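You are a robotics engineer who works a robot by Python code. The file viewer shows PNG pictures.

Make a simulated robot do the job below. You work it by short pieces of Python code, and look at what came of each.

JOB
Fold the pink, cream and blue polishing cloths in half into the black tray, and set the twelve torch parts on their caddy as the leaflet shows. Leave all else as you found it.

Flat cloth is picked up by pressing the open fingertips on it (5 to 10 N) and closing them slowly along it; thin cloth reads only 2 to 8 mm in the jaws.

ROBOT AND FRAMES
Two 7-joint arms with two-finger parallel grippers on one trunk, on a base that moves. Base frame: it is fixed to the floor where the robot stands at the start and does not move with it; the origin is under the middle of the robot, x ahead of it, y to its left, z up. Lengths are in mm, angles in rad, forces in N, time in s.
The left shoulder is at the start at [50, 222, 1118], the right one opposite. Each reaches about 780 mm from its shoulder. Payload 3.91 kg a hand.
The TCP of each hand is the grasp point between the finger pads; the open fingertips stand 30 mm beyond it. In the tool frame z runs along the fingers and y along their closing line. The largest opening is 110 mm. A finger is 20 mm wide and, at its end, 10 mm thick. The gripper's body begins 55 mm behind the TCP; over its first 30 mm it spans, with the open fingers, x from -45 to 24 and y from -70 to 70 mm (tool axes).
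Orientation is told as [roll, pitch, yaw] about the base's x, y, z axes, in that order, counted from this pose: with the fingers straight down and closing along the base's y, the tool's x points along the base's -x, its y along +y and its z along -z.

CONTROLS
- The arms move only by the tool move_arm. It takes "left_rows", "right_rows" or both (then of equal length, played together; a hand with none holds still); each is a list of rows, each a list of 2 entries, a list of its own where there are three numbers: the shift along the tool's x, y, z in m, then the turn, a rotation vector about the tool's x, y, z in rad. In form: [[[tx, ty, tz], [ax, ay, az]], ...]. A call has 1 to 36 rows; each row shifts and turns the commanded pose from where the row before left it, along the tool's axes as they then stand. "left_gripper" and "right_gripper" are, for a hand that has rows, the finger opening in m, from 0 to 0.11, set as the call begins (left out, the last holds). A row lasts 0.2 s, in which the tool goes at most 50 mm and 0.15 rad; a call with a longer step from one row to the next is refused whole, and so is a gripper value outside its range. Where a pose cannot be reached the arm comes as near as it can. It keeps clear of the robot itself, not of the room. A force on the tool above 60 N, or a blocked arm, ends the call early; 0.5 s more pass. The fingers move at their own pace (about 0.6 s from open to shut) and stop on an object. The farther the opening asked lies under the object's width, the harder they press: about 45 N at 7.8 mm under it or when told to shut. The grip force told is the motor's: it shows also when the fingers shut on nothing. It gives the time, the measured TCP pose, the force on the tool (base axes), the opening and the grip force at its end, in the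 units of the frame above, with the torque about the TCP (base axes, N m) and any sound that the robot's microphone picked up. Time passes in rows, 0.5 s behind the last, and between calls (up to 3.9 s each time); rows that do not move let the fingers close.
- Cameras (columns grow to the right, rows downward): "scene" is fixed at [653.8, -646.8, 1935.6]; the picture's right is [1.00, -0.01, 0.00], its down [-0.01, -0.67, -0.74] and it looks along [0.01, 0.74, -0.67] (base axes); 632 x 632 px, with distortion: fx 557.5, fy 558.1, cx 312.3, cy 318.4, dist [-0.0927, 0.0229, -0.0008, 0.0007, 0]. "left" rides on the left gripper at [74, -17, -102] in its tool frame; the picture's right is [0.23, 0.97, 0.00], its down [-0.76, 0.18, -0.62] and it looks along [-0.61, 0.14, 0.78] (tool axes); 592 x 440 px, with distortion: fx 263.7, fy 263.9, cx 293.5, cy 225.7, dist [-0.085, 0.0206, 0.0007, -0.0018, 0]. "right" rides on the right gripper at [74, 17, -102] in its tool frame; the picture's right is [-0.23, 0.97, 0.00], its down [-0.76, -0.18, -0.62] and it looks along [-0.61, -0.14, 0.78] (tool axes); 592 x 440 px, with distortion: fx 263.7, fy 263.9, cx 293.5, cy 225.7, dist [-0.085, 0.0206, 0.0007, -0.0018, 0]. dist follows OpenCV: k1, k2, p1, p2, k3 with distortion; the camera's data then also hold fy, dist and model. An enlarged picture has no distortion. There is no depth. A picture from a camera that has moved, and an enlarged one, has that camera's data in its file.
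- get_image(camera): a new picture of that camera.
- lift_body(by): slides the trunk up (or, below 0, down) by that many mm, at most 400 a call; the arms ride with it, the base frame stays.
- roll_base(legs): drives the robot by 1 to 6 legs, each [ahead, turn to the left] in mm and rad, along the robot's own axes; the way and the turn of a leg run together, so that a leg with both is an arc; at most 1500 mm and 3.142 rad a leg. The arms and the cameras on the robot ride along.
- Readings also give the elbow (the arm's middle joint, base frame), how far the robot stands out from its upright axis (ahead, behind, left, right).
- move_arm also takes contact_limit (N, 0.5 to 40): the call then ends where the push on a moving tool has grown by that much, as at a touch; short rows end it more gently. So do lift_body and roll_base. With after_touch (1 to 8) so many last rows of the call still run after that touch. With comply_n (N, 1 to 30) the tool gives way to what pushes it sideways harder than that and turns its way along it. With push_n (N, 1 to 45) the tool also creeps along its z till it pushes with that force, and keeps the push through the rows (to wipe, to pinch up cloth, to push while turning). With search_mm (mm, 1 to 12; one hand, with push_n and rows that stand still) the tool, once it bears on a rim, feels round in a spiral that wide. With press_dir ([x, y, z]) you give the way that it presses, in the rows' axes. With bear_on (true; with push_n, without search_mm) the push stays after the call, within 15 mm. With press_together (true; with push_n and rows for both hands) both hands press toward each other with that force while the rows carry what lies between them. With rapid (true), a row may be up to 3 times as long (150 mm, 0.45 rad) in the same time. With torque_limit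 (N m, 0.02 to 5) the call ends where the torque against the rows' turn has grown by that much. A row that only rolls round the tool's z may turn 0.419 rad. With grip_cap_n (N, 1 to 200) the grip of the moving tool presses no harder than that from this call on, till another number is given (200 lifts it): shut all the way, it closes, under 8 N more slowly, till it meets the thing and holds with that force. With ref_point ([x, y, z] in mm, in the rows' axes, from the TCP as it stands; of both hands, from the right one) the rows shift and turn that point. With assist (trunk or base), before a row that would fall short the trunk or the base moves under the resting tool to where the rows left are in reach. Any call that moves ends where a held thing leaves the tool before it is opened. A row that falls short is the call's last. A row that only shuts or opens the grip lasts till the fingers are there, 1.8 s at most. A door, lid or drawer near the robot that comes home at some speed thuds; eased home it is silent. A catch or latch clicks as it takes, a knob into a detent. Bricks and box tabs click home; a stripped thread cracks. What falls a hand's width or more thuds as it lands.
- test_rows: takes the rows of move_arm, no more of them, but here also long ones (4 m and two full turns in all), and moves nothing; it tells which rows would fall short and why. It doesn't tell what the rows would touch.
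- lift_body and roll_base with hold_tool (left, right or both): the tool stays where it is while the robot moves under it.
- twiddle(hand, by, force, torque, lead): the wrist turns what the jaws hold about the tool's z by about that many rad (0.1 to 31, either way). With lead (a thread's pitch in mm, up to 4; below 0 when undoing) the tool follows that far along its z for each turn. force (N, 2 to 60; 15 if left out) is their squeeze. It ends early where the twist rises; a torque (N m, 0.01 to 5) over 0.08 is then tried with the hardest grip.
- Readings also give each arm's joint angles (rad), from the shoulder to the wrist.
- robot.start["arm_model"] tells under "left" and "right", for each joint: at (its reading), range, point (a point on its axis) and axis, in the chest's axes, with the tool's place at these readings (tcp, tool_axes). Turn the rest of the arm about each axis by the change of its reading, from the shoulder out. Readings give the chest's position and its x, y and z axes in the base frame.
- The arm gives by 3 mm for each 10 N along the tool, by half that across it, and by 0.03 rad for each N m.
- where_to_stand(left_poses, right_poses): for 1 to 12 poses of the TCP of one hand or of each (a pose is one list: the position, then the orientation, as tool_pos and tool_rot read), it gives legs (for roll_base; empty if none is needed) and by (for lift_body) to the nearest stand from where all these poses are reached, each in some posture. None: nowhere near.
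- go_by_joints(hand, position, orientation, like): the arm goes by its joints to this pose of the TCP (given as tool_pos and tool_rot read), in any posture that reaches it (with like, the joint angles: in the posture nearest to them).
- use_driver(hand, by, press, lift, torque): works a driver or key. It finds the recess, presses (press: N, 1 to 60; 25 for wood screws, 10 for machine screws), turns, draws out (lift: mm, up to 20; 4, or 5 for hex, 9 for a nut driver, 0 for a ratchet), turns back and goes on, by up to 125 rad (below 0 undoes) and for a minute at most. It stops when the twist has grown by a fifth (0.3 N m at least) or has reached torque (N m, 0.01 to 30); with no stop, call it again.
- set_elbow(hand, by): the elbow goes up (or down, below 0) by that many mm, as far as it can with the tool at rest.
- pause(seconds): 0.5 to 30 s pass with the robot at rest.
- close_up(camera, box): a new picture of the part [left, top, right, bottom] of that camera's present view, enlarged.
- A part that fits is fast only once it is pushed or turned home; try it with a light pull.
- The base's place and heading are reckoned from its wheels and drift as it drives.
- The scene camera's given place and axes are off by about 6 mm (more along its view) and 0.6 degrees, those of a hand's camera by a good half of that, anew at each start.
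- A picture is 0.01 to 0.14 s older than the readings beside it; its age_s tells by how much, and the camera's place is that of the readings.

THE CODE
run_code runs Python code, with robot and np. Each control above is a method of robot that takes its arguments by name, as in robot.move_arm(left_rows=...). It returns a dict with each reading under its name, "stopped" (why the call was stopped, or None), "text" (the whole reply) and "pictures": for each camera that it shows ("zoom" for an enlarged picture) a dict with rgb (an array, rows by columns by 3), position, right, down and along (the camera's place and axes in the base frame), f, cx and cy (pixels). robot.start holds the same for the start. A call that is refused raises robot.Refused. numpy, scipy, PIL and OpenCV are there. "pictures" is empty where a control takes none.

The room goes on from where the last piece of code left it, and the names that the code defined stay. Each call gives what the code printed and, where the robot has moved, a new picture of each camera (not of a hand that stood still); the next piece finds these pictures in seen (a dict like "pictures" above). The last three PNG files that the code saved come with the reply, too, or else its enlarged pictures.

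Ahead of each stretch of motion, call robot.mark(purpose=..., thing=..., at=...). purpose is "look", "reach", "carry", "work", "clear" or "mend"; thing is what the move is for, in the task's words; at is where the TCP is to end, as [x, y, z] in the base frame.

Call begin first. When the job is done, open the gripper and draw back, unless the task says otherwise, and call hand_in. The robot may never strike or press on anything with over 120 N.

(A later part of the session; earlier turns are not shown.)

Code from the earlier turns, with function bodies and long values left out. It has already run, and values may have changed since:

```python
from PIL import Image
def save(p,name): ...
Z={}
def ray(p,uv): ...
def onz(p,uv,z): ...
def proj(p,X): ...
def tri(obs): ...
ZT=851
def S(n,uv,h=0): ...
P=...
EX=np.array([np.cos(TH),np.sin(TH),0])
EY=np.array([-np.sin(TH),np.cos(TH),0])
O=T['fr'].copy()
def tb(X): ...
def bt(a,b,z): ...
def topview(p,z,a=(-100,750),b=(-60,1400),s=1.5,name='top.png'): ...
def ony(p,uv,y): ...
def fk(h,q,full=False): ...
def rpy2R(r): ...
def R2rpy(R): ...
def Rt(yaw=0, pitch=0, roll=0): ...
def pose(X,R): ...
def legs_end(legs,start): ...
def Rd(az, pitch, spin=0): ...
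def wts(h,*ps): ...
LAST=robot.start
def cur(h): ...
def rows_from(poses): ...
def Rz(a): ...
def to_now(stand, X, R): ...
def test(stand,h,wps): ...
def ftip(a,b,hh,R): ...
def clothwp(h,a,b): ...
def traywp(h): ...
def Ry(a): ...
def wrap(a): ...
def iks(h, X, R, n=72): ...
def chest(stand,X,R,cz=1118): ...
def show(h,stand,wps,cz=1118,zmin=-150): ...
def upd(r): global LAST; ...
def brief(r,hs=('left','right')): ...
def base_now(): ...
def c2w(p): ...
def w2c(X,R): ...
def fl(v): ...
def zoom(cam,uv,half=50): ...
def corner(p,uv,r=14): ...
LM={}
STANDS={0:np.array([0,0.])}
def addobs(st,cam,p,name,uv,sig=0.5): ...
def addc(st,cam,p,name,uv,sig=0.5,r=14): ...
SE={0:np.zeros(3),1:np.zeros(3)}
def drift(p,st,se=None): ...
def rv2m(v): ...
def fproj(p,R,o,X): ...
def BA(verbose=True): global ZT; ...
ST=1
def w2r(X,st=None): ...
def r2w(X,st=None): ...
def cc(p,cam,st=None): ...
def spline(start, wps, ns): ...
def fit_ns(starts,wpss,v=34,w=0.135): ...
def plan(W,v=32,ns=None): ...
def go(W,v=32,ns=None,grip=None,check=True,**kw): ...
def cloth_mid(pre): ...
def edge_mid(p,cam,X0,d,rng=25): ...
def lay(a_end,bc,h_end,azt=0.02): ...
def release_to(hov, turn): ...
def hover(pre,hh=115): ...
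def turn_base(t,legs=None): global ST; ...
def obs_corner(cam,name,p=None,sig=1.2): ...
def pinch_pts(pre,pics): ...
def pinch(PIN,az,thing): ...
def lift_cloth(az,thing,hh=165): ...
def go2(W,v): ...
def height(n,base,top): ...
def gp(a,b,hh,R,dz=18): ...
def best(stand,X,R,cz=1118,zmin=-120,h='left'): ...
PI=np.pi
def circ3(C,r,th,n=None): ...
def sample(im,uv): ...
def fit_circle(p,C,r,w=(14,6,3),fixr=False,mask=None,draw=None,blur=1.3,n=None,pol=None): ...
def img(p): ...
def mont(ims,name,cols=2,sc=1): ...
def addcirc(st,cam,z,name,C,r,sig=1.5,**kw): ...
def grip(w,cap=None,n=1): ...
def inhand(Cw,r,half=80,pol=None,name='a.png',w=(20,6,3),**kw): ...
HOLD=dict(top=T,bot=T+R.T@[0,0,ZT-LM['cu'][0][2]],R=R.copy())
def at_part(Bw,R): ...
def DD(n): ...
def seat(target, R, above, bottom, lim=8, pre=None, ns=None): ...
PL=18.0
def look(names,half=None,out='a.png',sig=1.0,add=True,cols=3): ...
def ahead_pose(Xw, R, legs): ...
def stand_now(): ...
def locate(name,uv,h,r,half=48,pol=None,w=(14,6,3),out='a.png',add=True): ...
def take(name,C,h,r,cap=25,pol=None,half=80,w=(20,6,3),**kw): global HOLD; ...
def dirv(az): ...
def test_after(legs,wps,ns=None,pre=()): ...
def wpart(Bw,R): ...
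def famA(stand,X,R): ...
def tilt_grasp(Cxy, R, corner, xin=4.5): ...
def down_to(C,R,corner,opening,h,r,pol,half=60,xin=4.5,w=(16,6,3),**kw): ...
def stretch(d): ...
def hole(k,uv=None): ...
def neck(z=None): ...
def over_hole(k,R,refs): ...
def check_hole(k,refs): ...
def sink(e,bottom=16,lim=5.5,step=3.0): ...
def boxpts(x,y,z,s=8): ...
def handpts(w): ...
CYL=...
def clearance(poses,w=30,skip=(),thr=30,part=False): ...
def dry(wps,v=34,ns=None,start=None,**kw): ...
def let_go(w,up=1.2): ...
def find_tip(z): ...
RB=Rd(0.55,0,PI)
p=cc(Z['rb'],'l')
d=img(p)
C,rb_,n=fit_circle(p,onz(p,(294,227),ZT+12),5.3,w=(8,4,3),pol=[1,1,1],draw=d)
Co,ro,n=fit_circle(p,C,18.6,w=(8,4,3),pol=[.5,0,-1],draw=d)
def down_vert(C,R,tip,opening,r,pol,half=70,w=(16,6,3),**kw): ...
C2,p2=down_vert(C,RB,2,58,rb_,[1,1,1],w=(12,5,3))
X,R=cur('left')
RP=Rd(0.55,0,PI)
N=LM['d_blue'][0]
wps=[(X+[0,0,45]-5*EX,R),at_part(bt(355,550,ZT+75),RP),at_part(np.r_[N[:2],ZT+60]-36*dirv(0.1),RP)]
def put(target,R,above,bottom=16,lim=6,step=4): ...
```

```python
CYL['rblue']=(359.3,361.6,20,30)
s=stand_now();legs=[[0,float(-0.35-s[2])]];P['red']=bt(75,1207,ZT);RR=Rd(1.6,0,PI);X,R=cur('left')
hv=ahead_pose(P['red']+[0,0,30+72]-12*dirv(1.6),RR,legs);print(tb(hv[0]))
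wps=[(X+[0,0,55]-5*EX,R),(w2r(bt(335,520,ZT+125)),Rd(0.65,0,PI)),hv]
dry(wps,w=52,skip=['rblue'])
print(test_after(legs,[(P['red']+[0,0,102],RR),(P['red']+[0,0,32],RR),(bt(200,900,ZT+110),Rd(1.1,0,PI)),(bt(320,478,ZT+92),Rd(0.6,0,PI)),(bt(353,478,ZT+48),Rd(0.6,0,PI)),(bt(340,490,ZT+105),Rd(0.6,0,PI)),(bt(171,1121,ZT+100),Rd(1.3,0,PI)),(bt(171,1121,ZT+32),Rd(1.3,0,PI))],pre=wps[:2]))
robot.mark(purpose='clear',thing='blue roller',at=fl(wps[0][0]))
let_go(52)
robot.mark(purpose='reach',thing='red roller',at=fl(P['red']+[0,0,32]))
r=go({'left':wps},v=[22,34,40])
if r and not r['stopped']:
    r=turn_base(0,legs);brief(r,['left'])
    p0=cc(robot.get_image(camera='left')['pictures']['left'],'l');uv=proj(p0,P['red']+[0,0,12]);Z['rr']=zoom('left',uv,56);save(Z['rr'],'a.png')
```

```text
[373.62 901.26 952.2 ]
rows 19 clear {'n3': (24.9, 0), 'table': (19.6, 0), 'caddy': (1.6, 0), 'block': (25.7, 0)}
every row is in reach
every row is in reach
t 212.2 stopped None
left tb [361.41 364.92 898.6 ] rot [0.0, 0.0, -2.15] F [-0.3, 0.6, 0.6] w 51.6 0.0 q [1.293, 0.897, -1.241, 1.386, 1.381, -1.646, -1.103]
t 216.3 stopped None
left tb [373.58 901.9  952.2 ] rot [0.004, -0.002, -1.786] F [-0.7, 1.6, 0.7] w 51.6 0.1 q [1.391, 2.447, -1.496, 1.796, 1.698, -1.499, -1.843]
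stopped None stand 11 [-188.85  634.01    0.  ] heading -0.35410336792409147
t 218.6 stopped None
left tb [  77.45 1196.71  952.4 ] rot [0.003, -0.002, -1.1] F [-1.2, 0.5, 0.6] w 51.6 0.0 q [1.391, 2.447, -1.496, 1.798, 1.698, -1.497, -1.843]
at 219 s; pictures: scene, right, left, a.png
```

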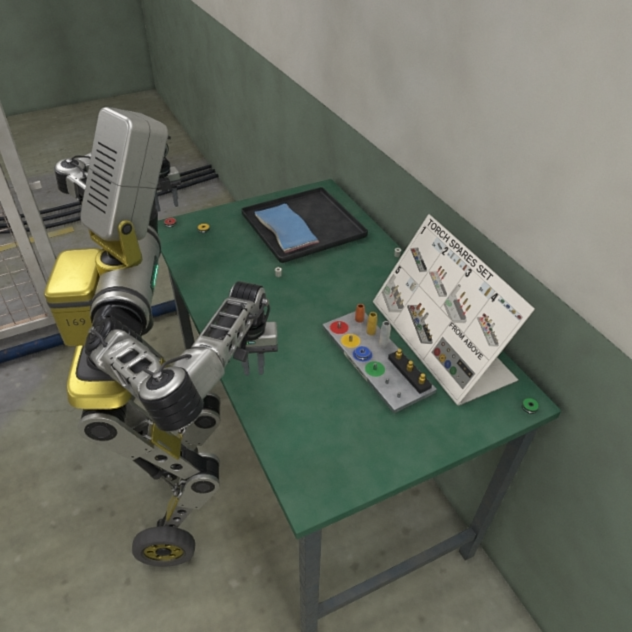

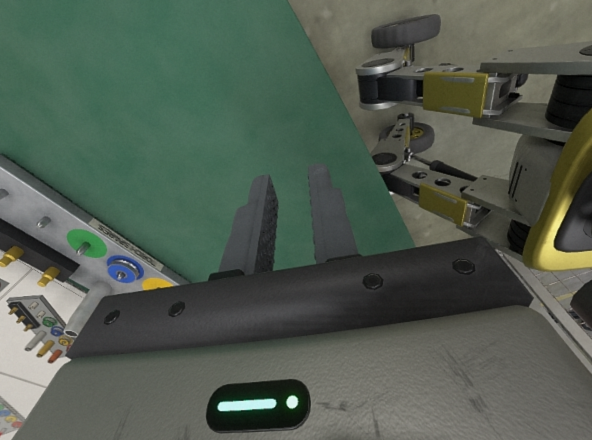

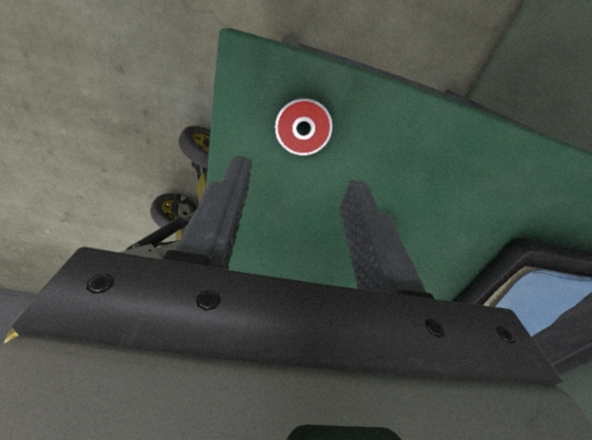

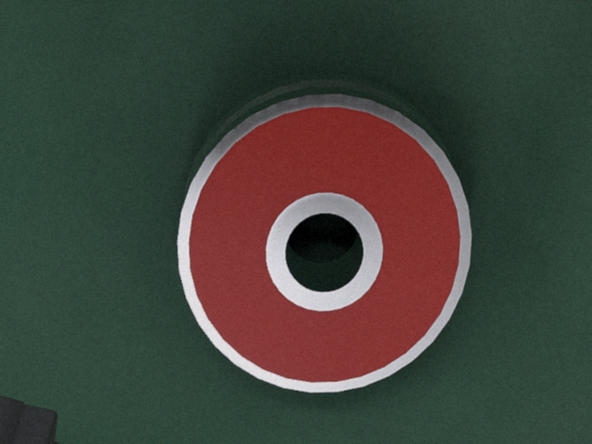

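```python
def find_roller(z,uv):
    p=cc(z,'l');d=img(p);C,rr,n=fit_circle(p,onz(p,uv,ZT+12),5.28,w=(8,4,3),pol=[1,1,1],draw=d);print(tb(C),rr,n);Image.fromarray(d).save('b.png');assert abs(rr-5.28)<0.25 and n>90;return C
C=find_roller(Z['rr'],(324,252))
C2,p2=down_vert(C,RR,2.3,58,5.28,[1,1,1],w=(12,5,3))
take('red',C2,12,5.28,cap=25,pol=[1,1,1],half=60,w=(10,5,3));HOLD['ro']=20;CYL.pop('red')
assert 36<LAST['left_grip_width']<41
X,R=cur('left');RP=Rd(0.6,0,PI);N=LM['d_red'][0]
wps=[(X+[0,0,48]-5*EY,R),at_part(bt(210,880,ZT+70),Rd(1.1,0,PI)),at_part(np.r_[N[:2],ZT+60]-40*dirv(0.0),RP)]
dry(wps+[at_part(np.r_[N[:2],ZT+43],RP),at_part(np.r_[N[:2],ZT+18],RP)],w=42,part=True)
robot.mark(purpose='carry',thing='red roller',at=fl(at_part(np.r_[N[:2],ZT+PL],RP)[0]))
r=go({'left':wps},v=[20,38,36])
look(['d_red','d_yellow'],out='b.png',add=False)
```

```text
[  79.02 1205.07  862.2 ] 5.2681339690167155 120
t 220.4 stopped None
left tb [  78.8  1208.36  882.1 ] rot [0.004, -0.002, -1.098] F [-1.3, 0.6, -0.3] w 57.6 0.0 q [1.452, 2.395, -1.726, 1.735, 1.621, -1.323, -1.868]
in tool [-0.29  0.27 19.9 ] moved [-0.05  0.27  0.  ] r 5.27 120
t 222.5 stopped None
left tb [  78.8  1208.36  882.  ] rot [0.004, -0.002, -1.098] F [-1.2, 0.5, -0.3] w 39.0 22.3 q [1.454, 2.395, -1.726, 1.735, 1.621, -1.323, -1.868]
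in tool [-0.4  -0.32 19.8 ] r 5.28 120
[-0.37 -0.37 31.8 ]
rows 29 clear {'n2': (20.8, 58), 'table': (0.0, 0), 'caddy': (0.0, 58)}
every row is in reach
t 227.8 stopped None
left tb [318.06 480.99 938.9 ] rot [-0.007, -0.002, -2.094] F [-0.5, 1.7, -1.6] w 39.0 22.1 q [1.48, 0.155, -1.374, 1.124, 1.414, -1.703, -1.237]
d_red d [-0.2  -0.22] r 25.86 120 
d_yellow d [-0.33 -0.29] r 25.89 120
at 228 s; pictures: scene, left, a.png, b.png
```

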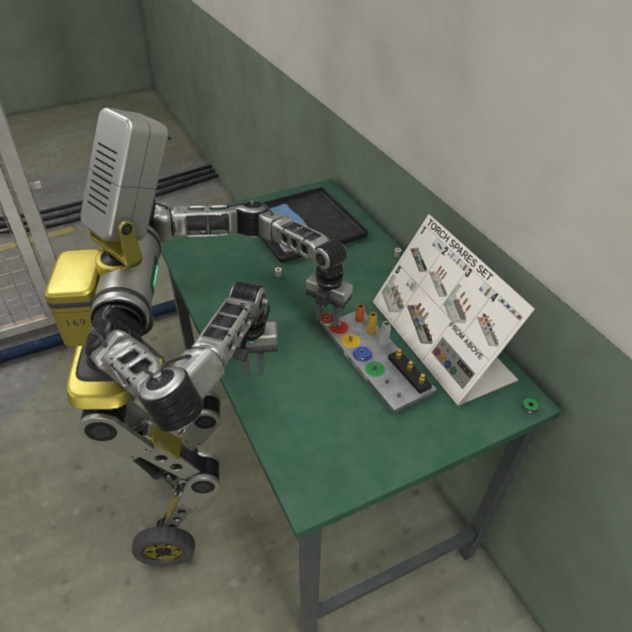

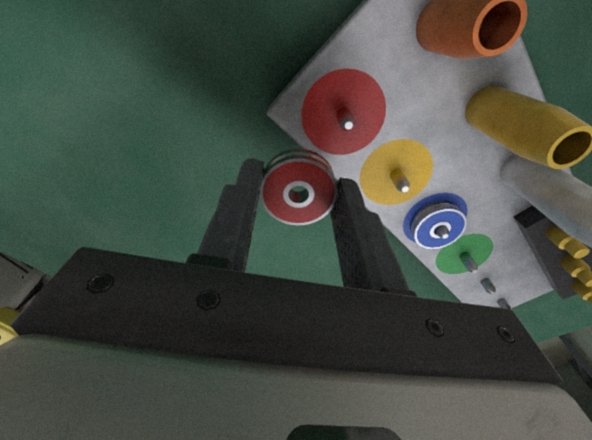

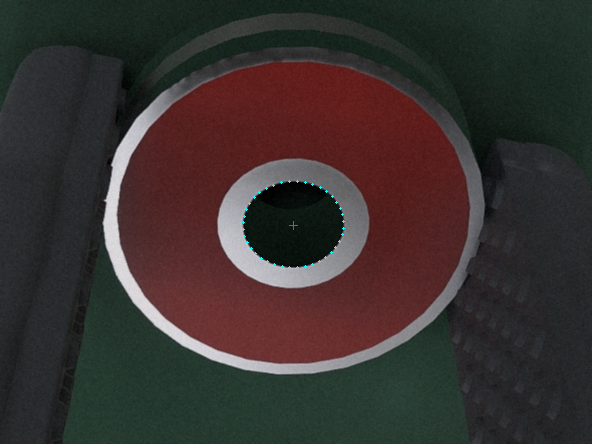

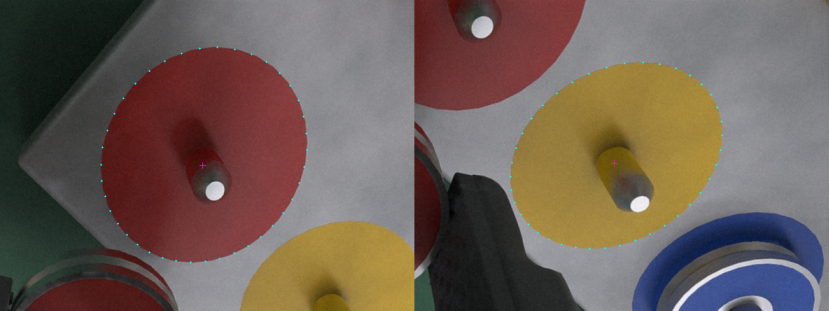

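```python
N=LM['d_red'][0]-0.22*EX-0.24*EY
u=put(N,RP,43,bottom=16.5)
save(zoom('left',(300,190),60),'a.png')
```

```text
t 228.9 stopped None
left tb [354.86 481.27 925.1 ] rot [0.0, 0.0, -2.094] F [-0.8, 0.0, -0.4] w 39.0 21.7 q [1.475, 0.101, -1.381, 0.918, 1.384, -1.655, -1.391]
peg minus part 0.4313481968217048 -0.39136626919614814
t 231.5 stopped stopped in row 8 (left hand): the force on the tool changed by as much as was asked; the commanded pose now lies on the row's line, as far along as the tool got
left tb [356.   480.62 900.2 ] rot [0.0, 0.0, -2.094] F [-1.2, 0.9, 1.8] w 39.0 22.3 q [1.447, 0.096, -1.424, 0.899, 1.391, -1.597, -1.398]
underside 18.200407896524098 off 0.6966871956619825 -0.2624962188728053
at 232 s; pictures: scene, left, a.png
```

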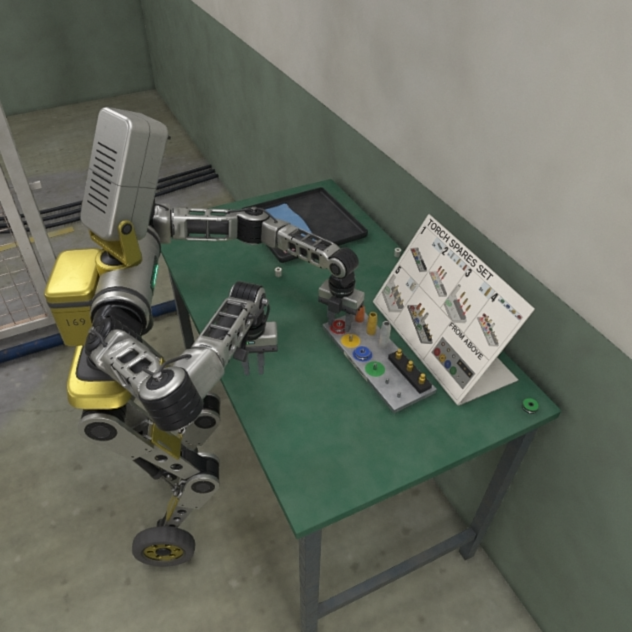

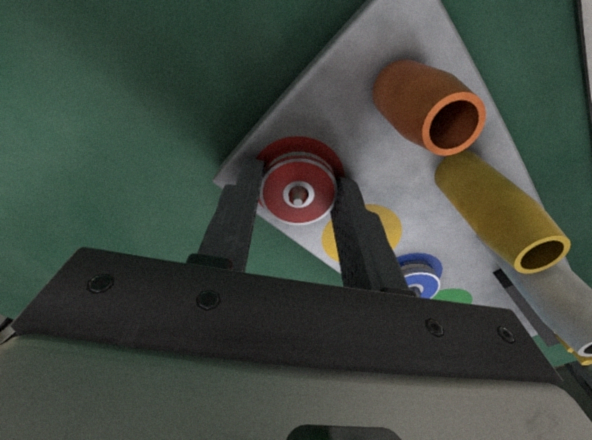

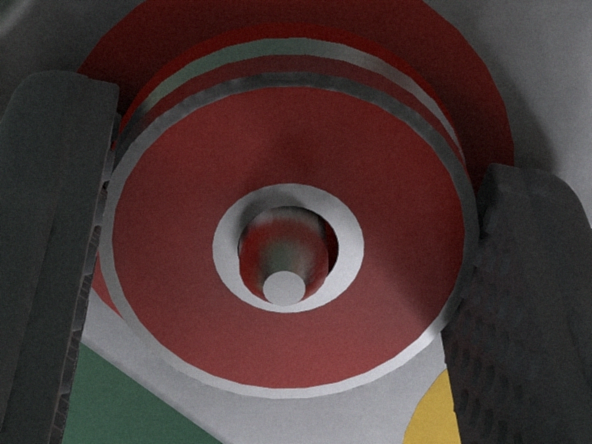

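```python
CYL['rred']=(352.6,478,20,30)
P['yellow']=bt(172,1120,ZT);RY=Rd(0.85,0,PI);X,R=cur('left');G=w2r(P['yellow'])
wps=[(X+[0,0,50]-5*EX,R),(w2r(bt(250,820,ZT+110)),Rd(0.75,0,PI)),(np.r_[G[:2],ZT+30+62]-12*dirv(0.85),RY)]
dry(wps+[(np.r_[G[:2],ZT+32],RY)],w=52,skip=['rred','yellow'])
robot.mark(purpose='clear',thing='red roller',at=fl(wps[0][0]))
let_go(52)
robot.mark(purpose='reach',thing='yellow roller',at=fl(np.r_[G[:2],ZT+32]))
r=go({'left':wps},v=[22,38,38])
p0=cc(robot.get_image(camera='left')['pictures']['left'],'l');uv=proj(p0,P['yellow']+[0,0,12]);Z['ry']=zoom('left',uv,56);save(Z['ry'],'a.png')
```

```text
rows 24 clear {'n2': (21.0, 0), 'table': (2.0, 48), 'caddy': (2.0, 0)}
every row is in reach
t 232.2 stopped None
left tb [355.9  480.67 901.3 ] rot [0.0, 0.0, -2.094] F [-0.8, 1.0, 1.3] w 52.0 0.0 q [1.449, 0.096, -1.424, 0.899, 1.391, -1.599, -1.398]
t 237.0 stopped None
left tb [ 165.48 1114.61  941.7 ] rot [0.003, -0.004, -1.852] F [-0.2, 0.1, -0.8] w 52.0 0.1 q [1.349, 2.201, -1.445, 1.922, 1.681, -1.473, -2.222]
at 237 s; pictures: scene, left, a.png
```

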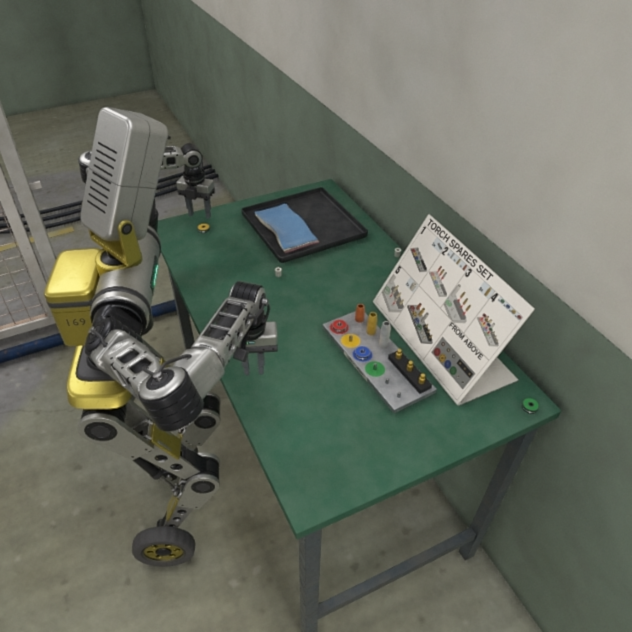

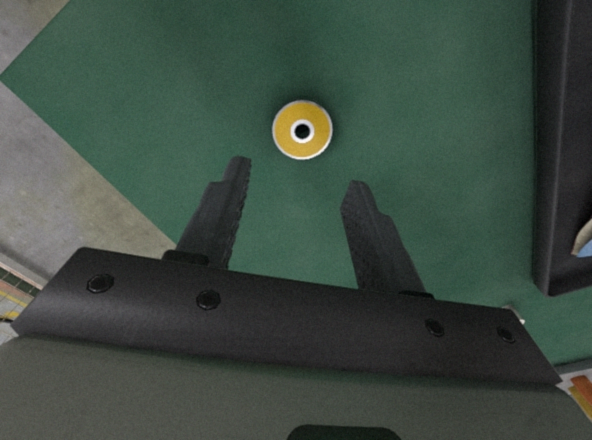

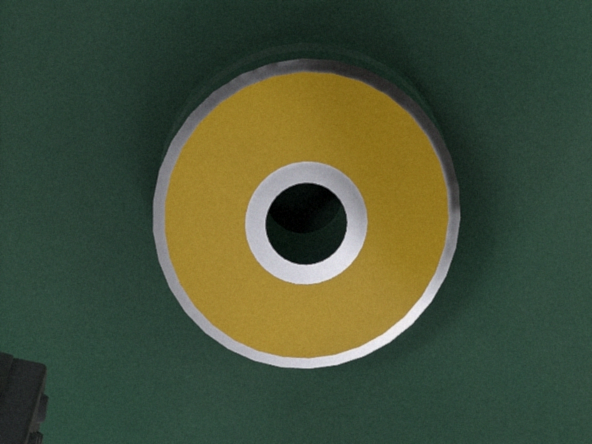

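```python
C=find_roller(Z['ry'],(306,223))
C2,p2=down_vert(C,RY,2.3,58,5.28,[1,1,1],w=(12,5,3))
take('yellow',C2,12,5.28,cap=25,pol=[1,1,1],half=60,w=(10,5,3));HOLD['ro']=20;CYL.pop('yellow')
assert 36<LAST['left_grip_width']<41
X,R=cur('left');RP=Rd(-0.62,0,PI);N=LM['d_yellow'][0];s=stand_now();legs=[[0,float(-PI/2-s[2])]]
hv=ahead_pose(*wpart(np.r_[N[:2],ZT+64]-42*dirv(-0.3),RP),legs);wps=[(X+[0,0,40],R),hv];dry(wps,w=42,part=True)
c=np.r_[LAST['chest position'][:2],0];print('sweep',clearance([(Rz(t)@(hv[0]-c)+c,Rz(t)@hv[1]) for t in np.linspace(0,legs[0][1]*1.02,40)],w=42,part=True,thr=45))
print(test_after(legs,[wpart(np.r_[N[:2],ZT+43],RP),wpart(np.r_[N[:2],ZT+16],RP)],pre=wps))
robot.mark(purpose='carry',thing='yellow roller',at=fl(at_part(np.r_[N[:2],ZT+PL],RP)[0]))
r=go({'left':wps},v=[20,22])
if r and not r['stopped']:
    r=turn_base(0,legs);brief(r,['left']);look(['d_yellow','d_green'],out='b.png',add=False)
```

```text
[ 173.21 1120.07  862.2 ] 5.2760785534519625 120
t 238.7 stopped None
left tb [ 174.48 1123.72  882.5 ] rot [0.002, 0.005, -1.843] F [-0.9, 0.7, -0.6] w 58.0 0.1 q [1.363, 2.136, -1.642, 1.861, 1.606, -1.297, -2.222]
in tool [-1.12 -0.4  20.29] moved [-0.14  0.1   0.  ] r 5.27 120
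t 241.1 stopped None
left tb [ 173.98 1124.07  882.4 ] rot [-0.002, 0.003, -1.843] F [-0.3, -0.1, -0.9] w 39.0 21.7 q [1.36, 2.136, -1.641, 1.861, 1.606, -1.299, -2.222]
in tool [-1.17 -0.29 20.19] r 5.29 120
[-1.2  -0.27 32.19]
rows 5 clear {'table': (0.0, 0)}
every row is in reach
sweep {'wA': (42.1, 17), 'rred': (33.9, 34), 'tray': (39.9, 12)}
every row is in reach
t 242.8 stopped None
left tb [ 176.79 1040.3   945.5 ] rot [0.002, -0.002, -2.1] F [-1.1, 1.4, -0.4] w 39.0 21.7 q [1.36, 2.121, -1.4, 2.119, 1.662, -1.504, -2.19]
stopped None stand 12 [-188.67  634.14    0.  ] heading -1.551358658717378
t 246.2 stopped None
left tb [323.65 445.09 945.8 ] rot [0.002, -0.002, 2.986] F [-1.0, 0.3, -1.2] w 39.0 22.0 q [1.358, 2.122, -1.4, 2.115, 1.663, -1.504, -2.194]
d_yellow d [0.33 2.55] r 25.87 120 
d_green out of view
at 246 s; pictures: scene, right, left, a.png, b.png
```

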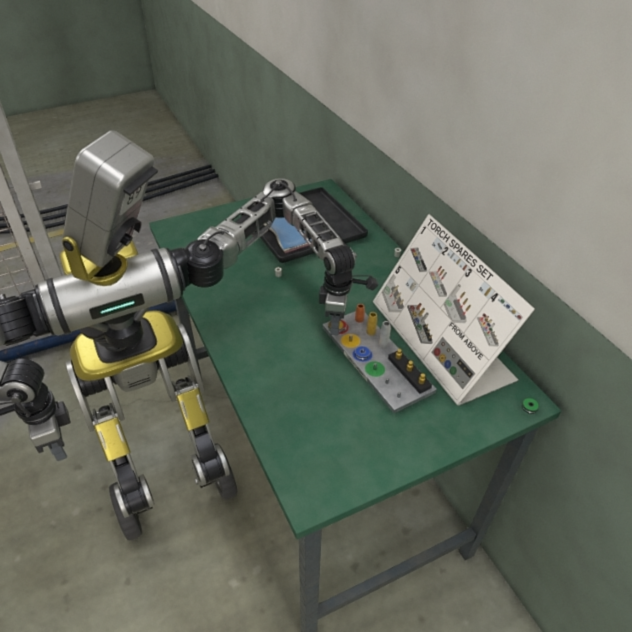

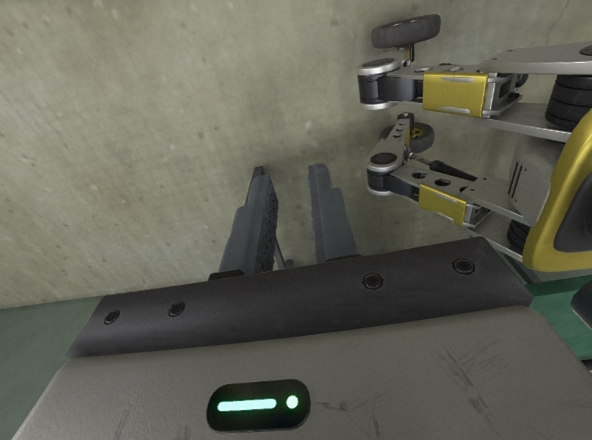

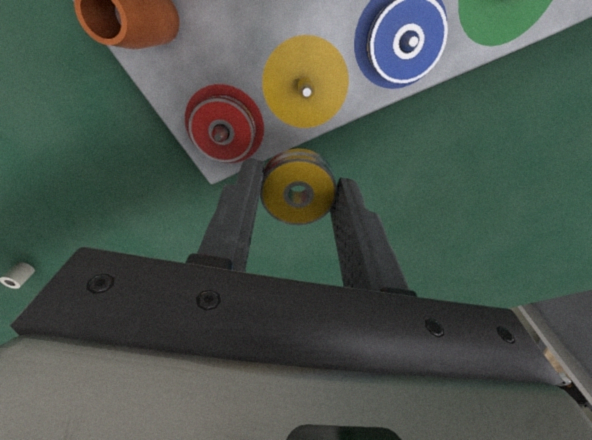

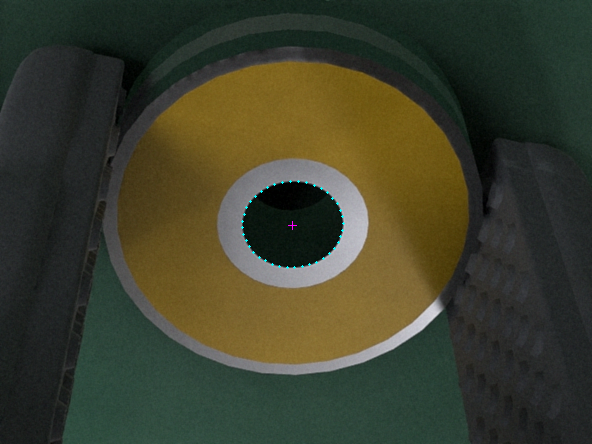

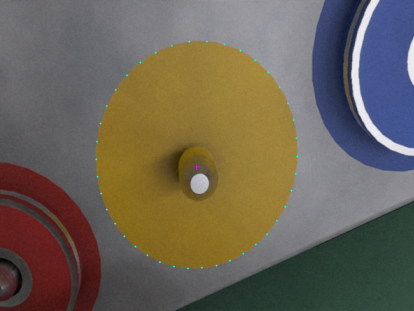

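```python
def reg(k,dab):
    # landmark k was seen dab (table axes) off: put that into the stand's heading and place
    L=LM[k][0];Xr=w2r(L+dab[0]*EX+dab[1]*EY);c=r2w(np.r_[STANDS[ST],0]);u=(L-c)[:2];v=(r2w(Xr)-c)[:2]
    SE[ST]=SE[ST].copy();SE[ST][2]+=np.arctan2(u[1],u[0])-np.arctan2(v[1],v[0]);SE[ST][:2]+=(L-r2w(Xr))[:2];print(SE[ST]*[1,1,57.3])
reg('d_yellow',(0.33,2.55));look(['d_yellow'],out='b.png',add=False)
dry([at_part(np.r_[N[:2],ZT+43],RP),at_part(np.r_[N[:2],ZT+18],RP)],w=50)
u=put(N,RP,43,bottom=16.5)
save(zoom('left',(300,190),60),'a.png')
```

```text
[-0.58 -2.48 -0.44]
d_yellow d [-0.    0.01] r 25.87 120 
rows 3 clear {'n2': (25.4, 6), 'rblue': (7.6, 6), 'rred': (9.9, 6), 'table': (20.2, 6), 'caddy': (2.2, 6)}
every row is in reach
t 247.4 stopped None
left tb [359.39 425.27 925.1 ] rot [0.002, 0.005, 2.967] F [0.1, 1.4, -0.3] w 39.0 21.6 q [1.332, 2.033, -1.449, 1.95, 1.632, -1.442, -2.293]
peg minus part 0.3474278422419641 -0.0612792654697389
t 249.4 stopped None
left tb [359.89 425.14 900.3 ] rot [0.002, 0.003, 2.969] F [0.2, 0.8, 3.5] w 39.0 22.1 q [1.309, 2.019, -1.518, 1.941, 1.609, -1.354, -2.292]
underside 17.898931862699442 off 0.09217331769659654 -0.03129505921383415
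at 249 s; pictures: scene, left, b.png, a.png
```

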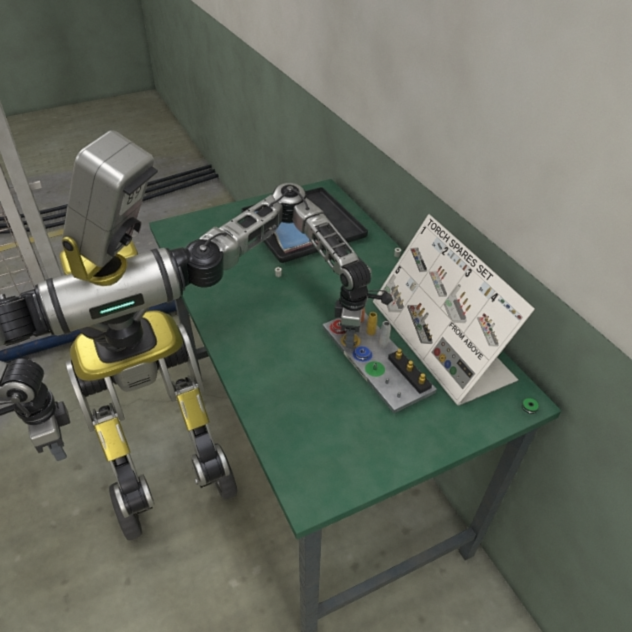

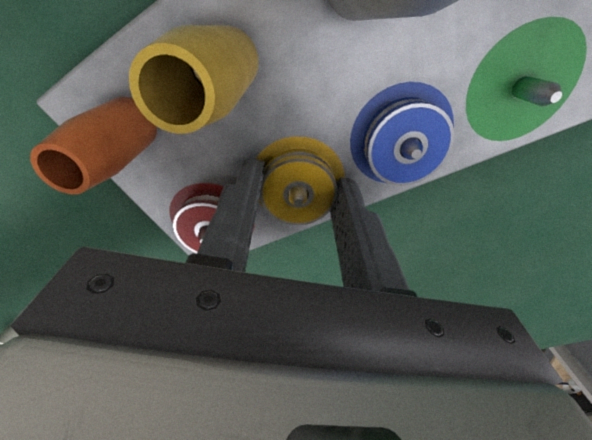

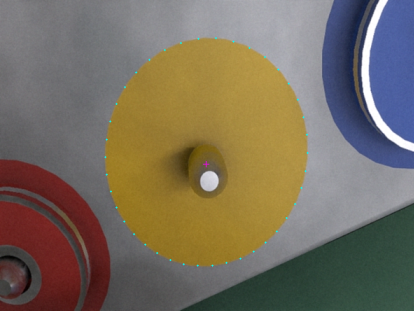

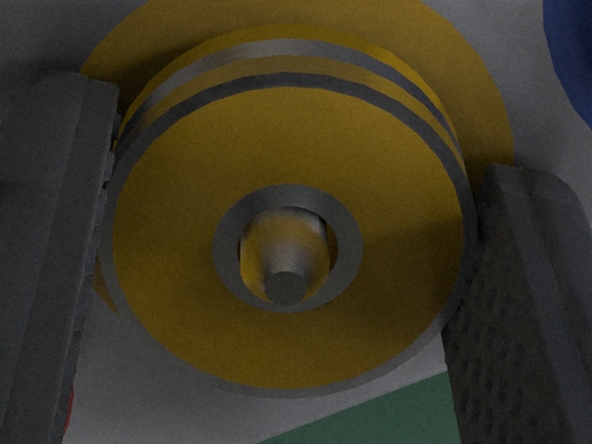

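```python
CYL['ryel']=(356,420,20,30)
s=stand_now();legs=[[float(s[1]-295),0]];P['green']=bt(653,38,ZT);RG=Rd(0.12,0.55,PI);X,R=cur('left')
GG=tilt_grasp(P['green'],RG,1.8,2.5)
hv=ahead_pose(bt(465,25,ZT+152),Rd(0.0,0.5,PI),legs)
wps=[(X+[0,0,55]-4*EX,R),(X+[0,0,100]+25*EX-15*EY,Rd(-0.45,0.15,PI)),hv];dry(wps,w=48,skip=['ryel'])
print('drive',clearance([(hv[0]-t*EY,hv[1]) for t in np.linspace(0,345,20)],w=48,thr=70))
w2=[(GG+[0,0,70]-20*dirv(0.12),RG),(GG+[0,0,30],RG),(GG,RG)]
dry([(w2r(a),b) for a,b in w2],start=(w2r(bt(465,25,ZT+152)),Rd(0,0.5,PI)),w=58,skip=['green'],thr=50)
print(test_after(legs,w2,pre=wps))
robot.mark(purpose='clear',thing='yellow roller',at=fl(wps[0][0]))
let_go(48)
robot.mark(purpose='reach',thing='green roller',at=fl(GG))
r=go({'left':wps},v=[22,26,30])
```

```text
rows 9 clear {'n2': (25.5, 0), 'n3': (21.4, 12), 'rblue': (7.8, 0), 'rred': (9.9, 1), 'table': (20.0, 0), 'caddy': (2.0, 0)}
every row is in reach
drive {'n2': (53.1, 0), 'n3': (35.7, 2), 'h3': (66.5, 10), 'h2': (67.6, 8), 'h1': (69.0, 5)}
rows 8 clear {'leaflet': (19.8, 11), 'table': (1.8, 16)}
every row is in reach
t 250.0 stopped None
left tb [359.89 425.14 900.2 ] rot [0.002, 0.003, 2.969] F [0.2, 0.5, 0.6] w 48.0 0.1 q [1.307, 2.019, -1.518, 1.941, 1.609, -1.354, -2.29]
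t 252.7 stopped None
left tb [ 463.21  369.76 1002.2 ] rot [0.003, 0.503, -2.695] F [-0.5, 1.5, -0.2] w 48.0 0.0 q [1.274, 1.841, -1.192, 1.759, 1.166, -1.592, -1.682]
at 253 s; pictures: scene, left
```

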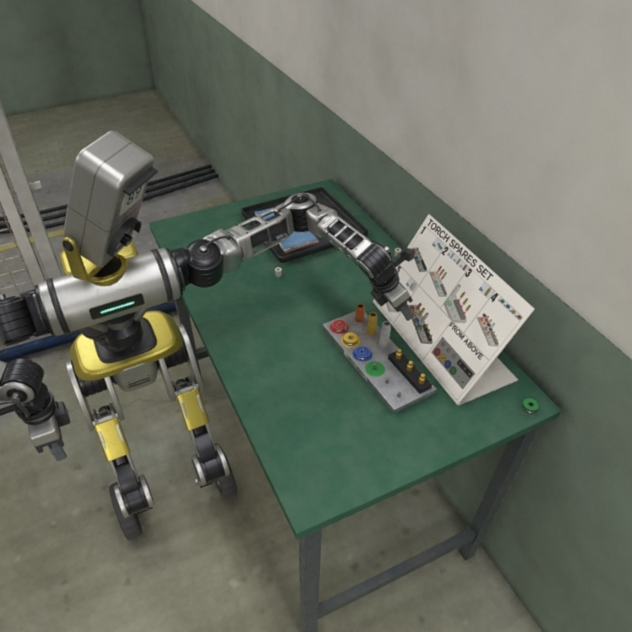

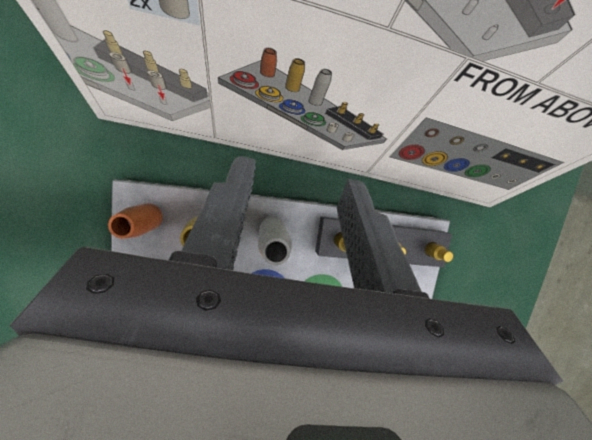

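```python
r=turn_base(0,legs);brief(r,['left'])
p0=cc(robot.get_image(camera='left')['pictures']['left'],'l');print(proj(p0,P['green']+[0,0,12]),proj(p0,bt(499,122,ZT)))
```

```text
stopped None stand 13 [-183.97  302.51    0.  ] heading -1.553701565150834
t 255.1 stopped None
left tb [ 470.99   40.21 1002.  ] rot [0.002, 0.501, -2.697] F [0.7, 2.0, -0.8] w 48.0 0.1 q [1.272, 1.843, -1.192, 1.758, 1.168, -1.592, -1.686]
[313.2   -8.96] [196.08 142.9 ]
at 255 s; pictures: scene, right, left
```

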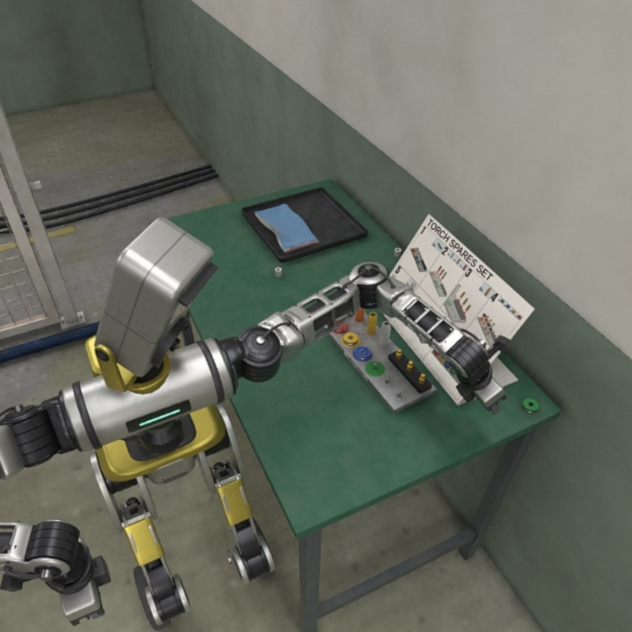

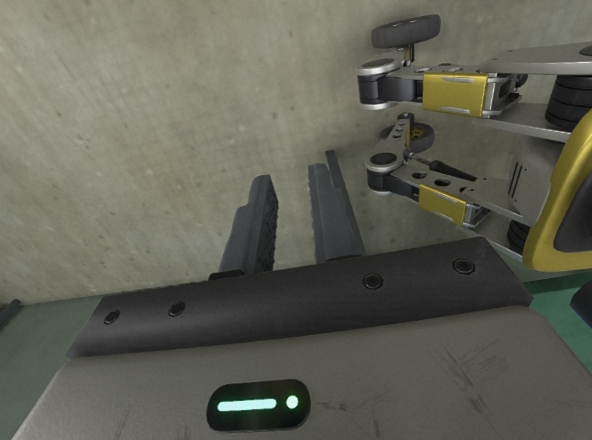

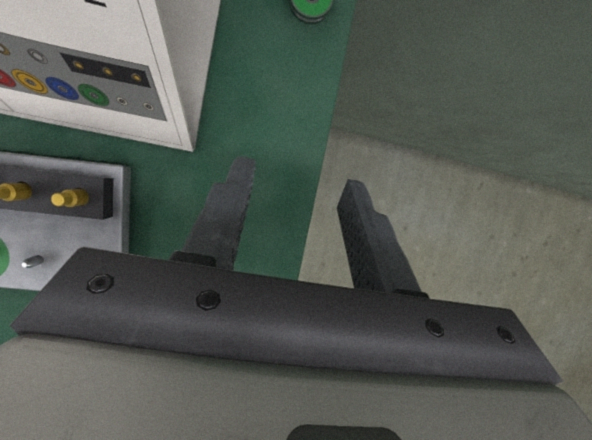

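```python
p0=cc(seen['left'],'l');print('corner',tb(onz(p0,(193,151),ZT)),'base edge',tb(onz(p0,(219,5),ZT)),'roller front',tb(onz(p0,(311,22),ZT)))
A_=tb(onz(p0,(193,151),ZT));o,v=ray(p0,(153,3));print(tb(o+(A_[1]-(o-O)@EY)/(v@EY)*v)-[0,0,ZT])
RG=Rd(0.25,0.58,PI);GG=tilt_grasp(w2r(P['green']),RG,1.8,2.5)
w2=[(GG+[0,0,66]-20*dirv(0.25),RG),(GG+[0,0,30],RG),(GG,RG)]
dry(w2,w=58,skip=['green'],thr=50);print(best(stand_now(),r2w(GG),RG))
```

```text
corner [490.9  123.82 850.2 ] base edge [627.15 120.48 850.2 ] roller front [632.79  34.07 850.2 ]
[556.75 123.82 115.76]
rows 8 clear {'leaflet': (26.1, 12), 'table': (1.8, 16)}
every row is in reach
 | m0.65 [ 0.51  1.17  0.1   0.68  0.37 -1.34 -2.14] ez-90 | m0.65 [ 0.73  1.37 -0.72  0.68 -2.21  1.2   1.18] ez-44
at 255 s; pictures: scene
```

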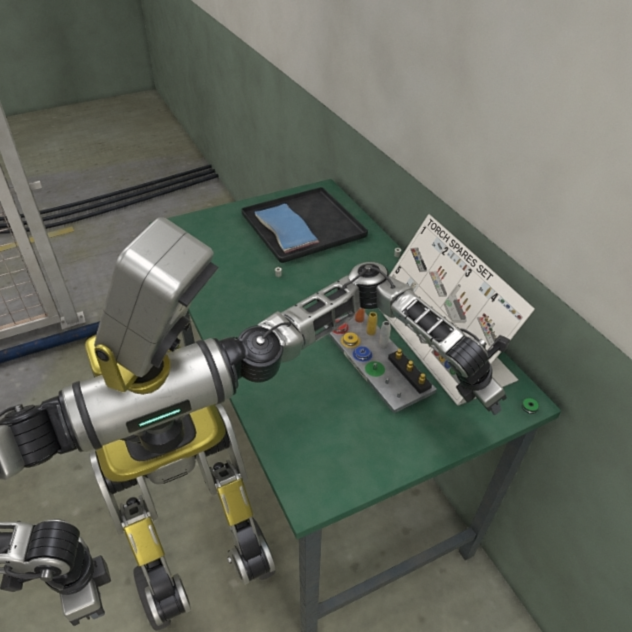

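```python
r=go({'left':[w2[0]]},v=28)
p0=cc(robot.get_image(camera='left')['pictures']['left'],'l');uv=proj(p0,P['green']+[0,0,12]);Z['rg']=zoom('left',uv,56);save(Z['rg'],'a.png')
```

```text
t 256.7 stopped None
left tb [629.89  39.09 948.1 ] rot [-0.003, 0.578, -2.451] F [-2.0, 2.3, -0.6] w 48.0 0.1 q [1.185, 1.515, -1.197, 0.899, 1.016, -1.342, -1.897]
at 257 s; pictures: scene, left, a.png
```

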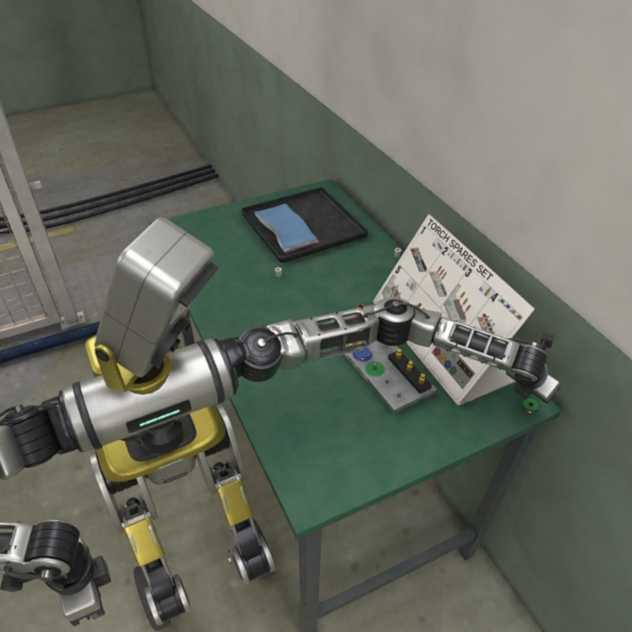

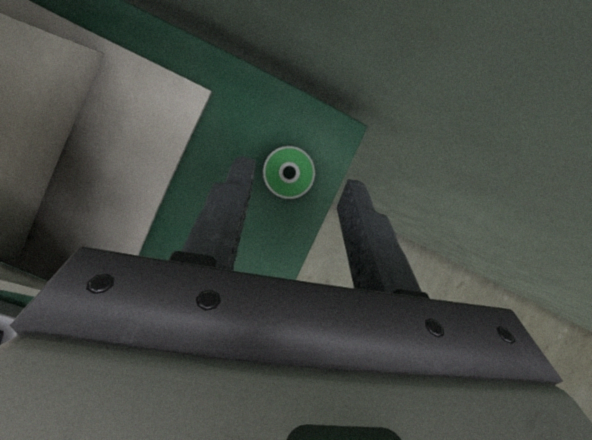

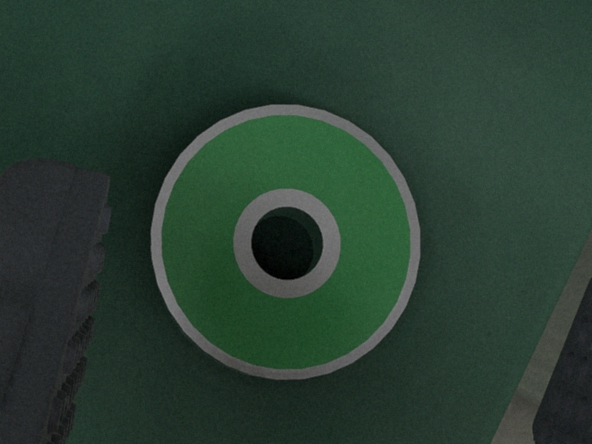

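```python
C=find_roller(Z['rg'],(287,243))
C2=down_to(C,RG,1.6,58,12,5.28,[1,1,1],half=60,xin=3.0,w=(12,5,3))
if C2 is not None:
    take('green',C2,12,5.28,cap=25,pol=[1,1,1],half=60,w=(10,5,3));HOLD['ro']=20;CYL.pop('green')
    save(zoom('scene',(530,398),30),'c.png')
```

```text
[650.27  38.49 862.2 ] 5.286560623753807 120
t 258.3 stopped None
left tb [646.65  44.5  882.9 ] rot [0.0, 0.583, -2.442] F [-1.4, 2.4, 0.2] w 58.0 0.1 q [1.038, 1.426, -1.25, 0.717, 1.119, -1.14, -1.894]
in tool [-2.76  0.03 22.97] moved [0.22 0.08 0.  ] r 5.28 120
t 260.5 stopped None
left tb [646.48  44.14 882.9 ] rot [0.0, 0.583, -2.442] F [-1.4, 2.6, 0.4] w 38.3 26.5 q [1.038, 1.426, -1.25, 0.717, 1.119, -1.138, -1.895]
in tool [-2.66 -0.15 23.04] r 5.28 120
[-9.27 -0.15 33.05]
at 261 s; pictures: scene, left, b.png, a.png, c.png
```

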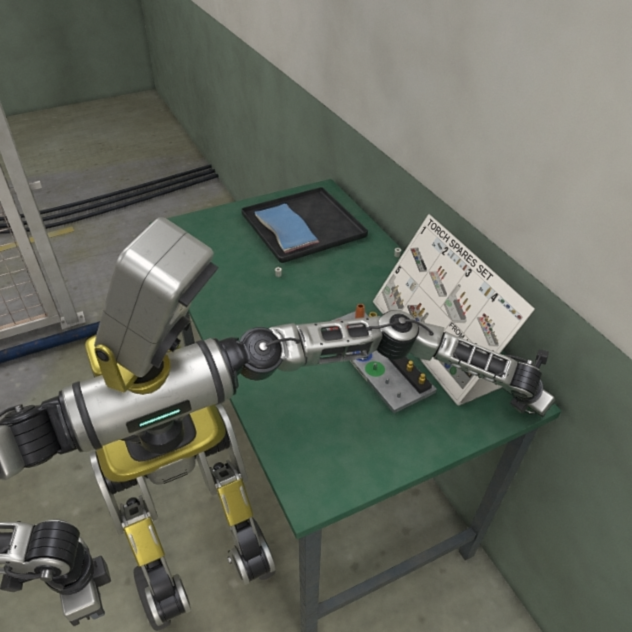

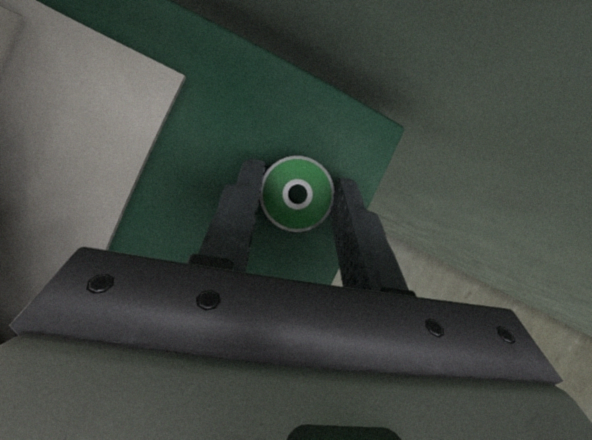

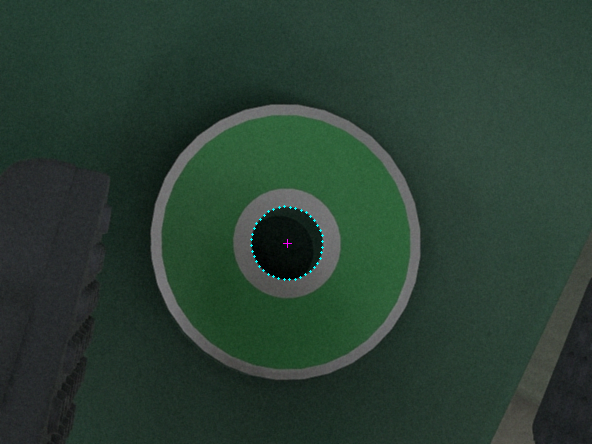

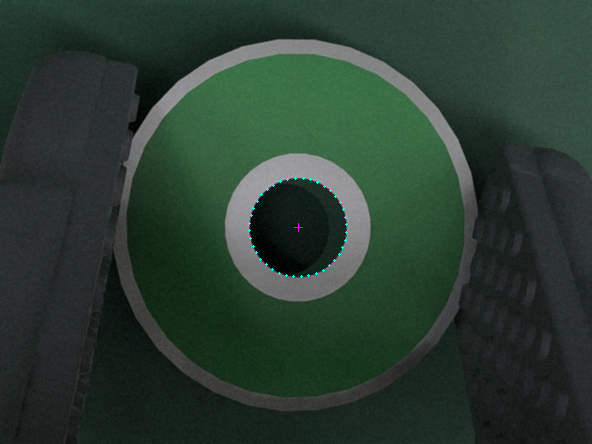

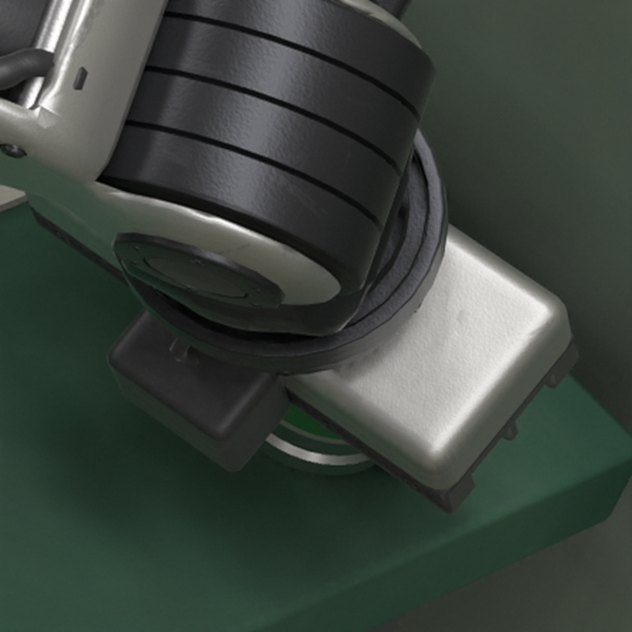

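```python
X,R=cur('left');N=LM['d_green'][0];s=stand_now();legs=[[float(s[1]-634),0],[0,float(-1.05-s[2])]]
for a_ in(-0.8,-0.6,-0.4,0.0,0.4):
    RP=Rd(a_,0.583,PI);print(a_,clearance([at_part(np.r_[N[:2],ZT+18],RP)],w=50))
RP=Rd(-0.55,0.583,PI)
hv=ahead_pose(*wpart(np.r_[N[:2],ZT+66]-46*dirv(-0.2),RP),legs);print(tb(hv[0]))
wps=[(X+[0,0,45]-10*EX,R),at_part(bt(470,20,ZT+72),Rd(-0.2,0.583,PI)),hv];dry(wps,w=42,part=True,thr=45)
c=np.r_[LAST['chest position'][:2],0];fw=np.array(LAST['chest axes'][0]);p1=hv[0]+legs[0][0]*fw;c1=c+legs[0][0]*fw
print('sweep',clearance([(hv[0]+t*fw,hv[1]) for t in np.linspace(0,legs[0][0],10)]+[(Rz(t)@(p1-c1)+c1,Rz(t)@hv[1]) for t in np.linspace(0,legs[1][1]*1.03,30)],w=42,part=True,thr=45))
print(test_after(legs,[wpart(np.r_[N[:2],ZT+43],RP),wpart(np.r_[N[:2],ZT+16],RP)],pre=wps))
```

```text
-0.8 {'n3': (19.0, 0), 'h1': (29.1, 0), 'rblue': (12.7, 0), 'table': (20.1, 0), 'caddy': (2.1, 0), 'block': (14.3, 0)}
-0.6 {'rblue': (7.4, 0), 'table': (20.1, 0), 'caddy': (2.1, 0), 'block': (17.7, 0)}
-0.4 {'rblue': (3.7, 0), 'table': (20.1, 0), 'caddy': (2.1, 0), 'block': (23.2, 0)}
0.0 {'rblue': (2.7, 0), 'table': (20.1, 0), 'caddy': (2.1, 0)}
0.4 {'rblue': (1.2, 0), 'table': (20.1, 0), 'caddy': (2.1, 0), 'block': (22.7, 0)}
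[ 108.23 -210.37  948.9 ]
rows 21 clear {'leaflet': (18.8, 7), 'table': (0.0, 0)}
every row is in reach
sweep {'rblue': (38.7, 39)}
every row is in reach
at 261 s; pictures: scene
```

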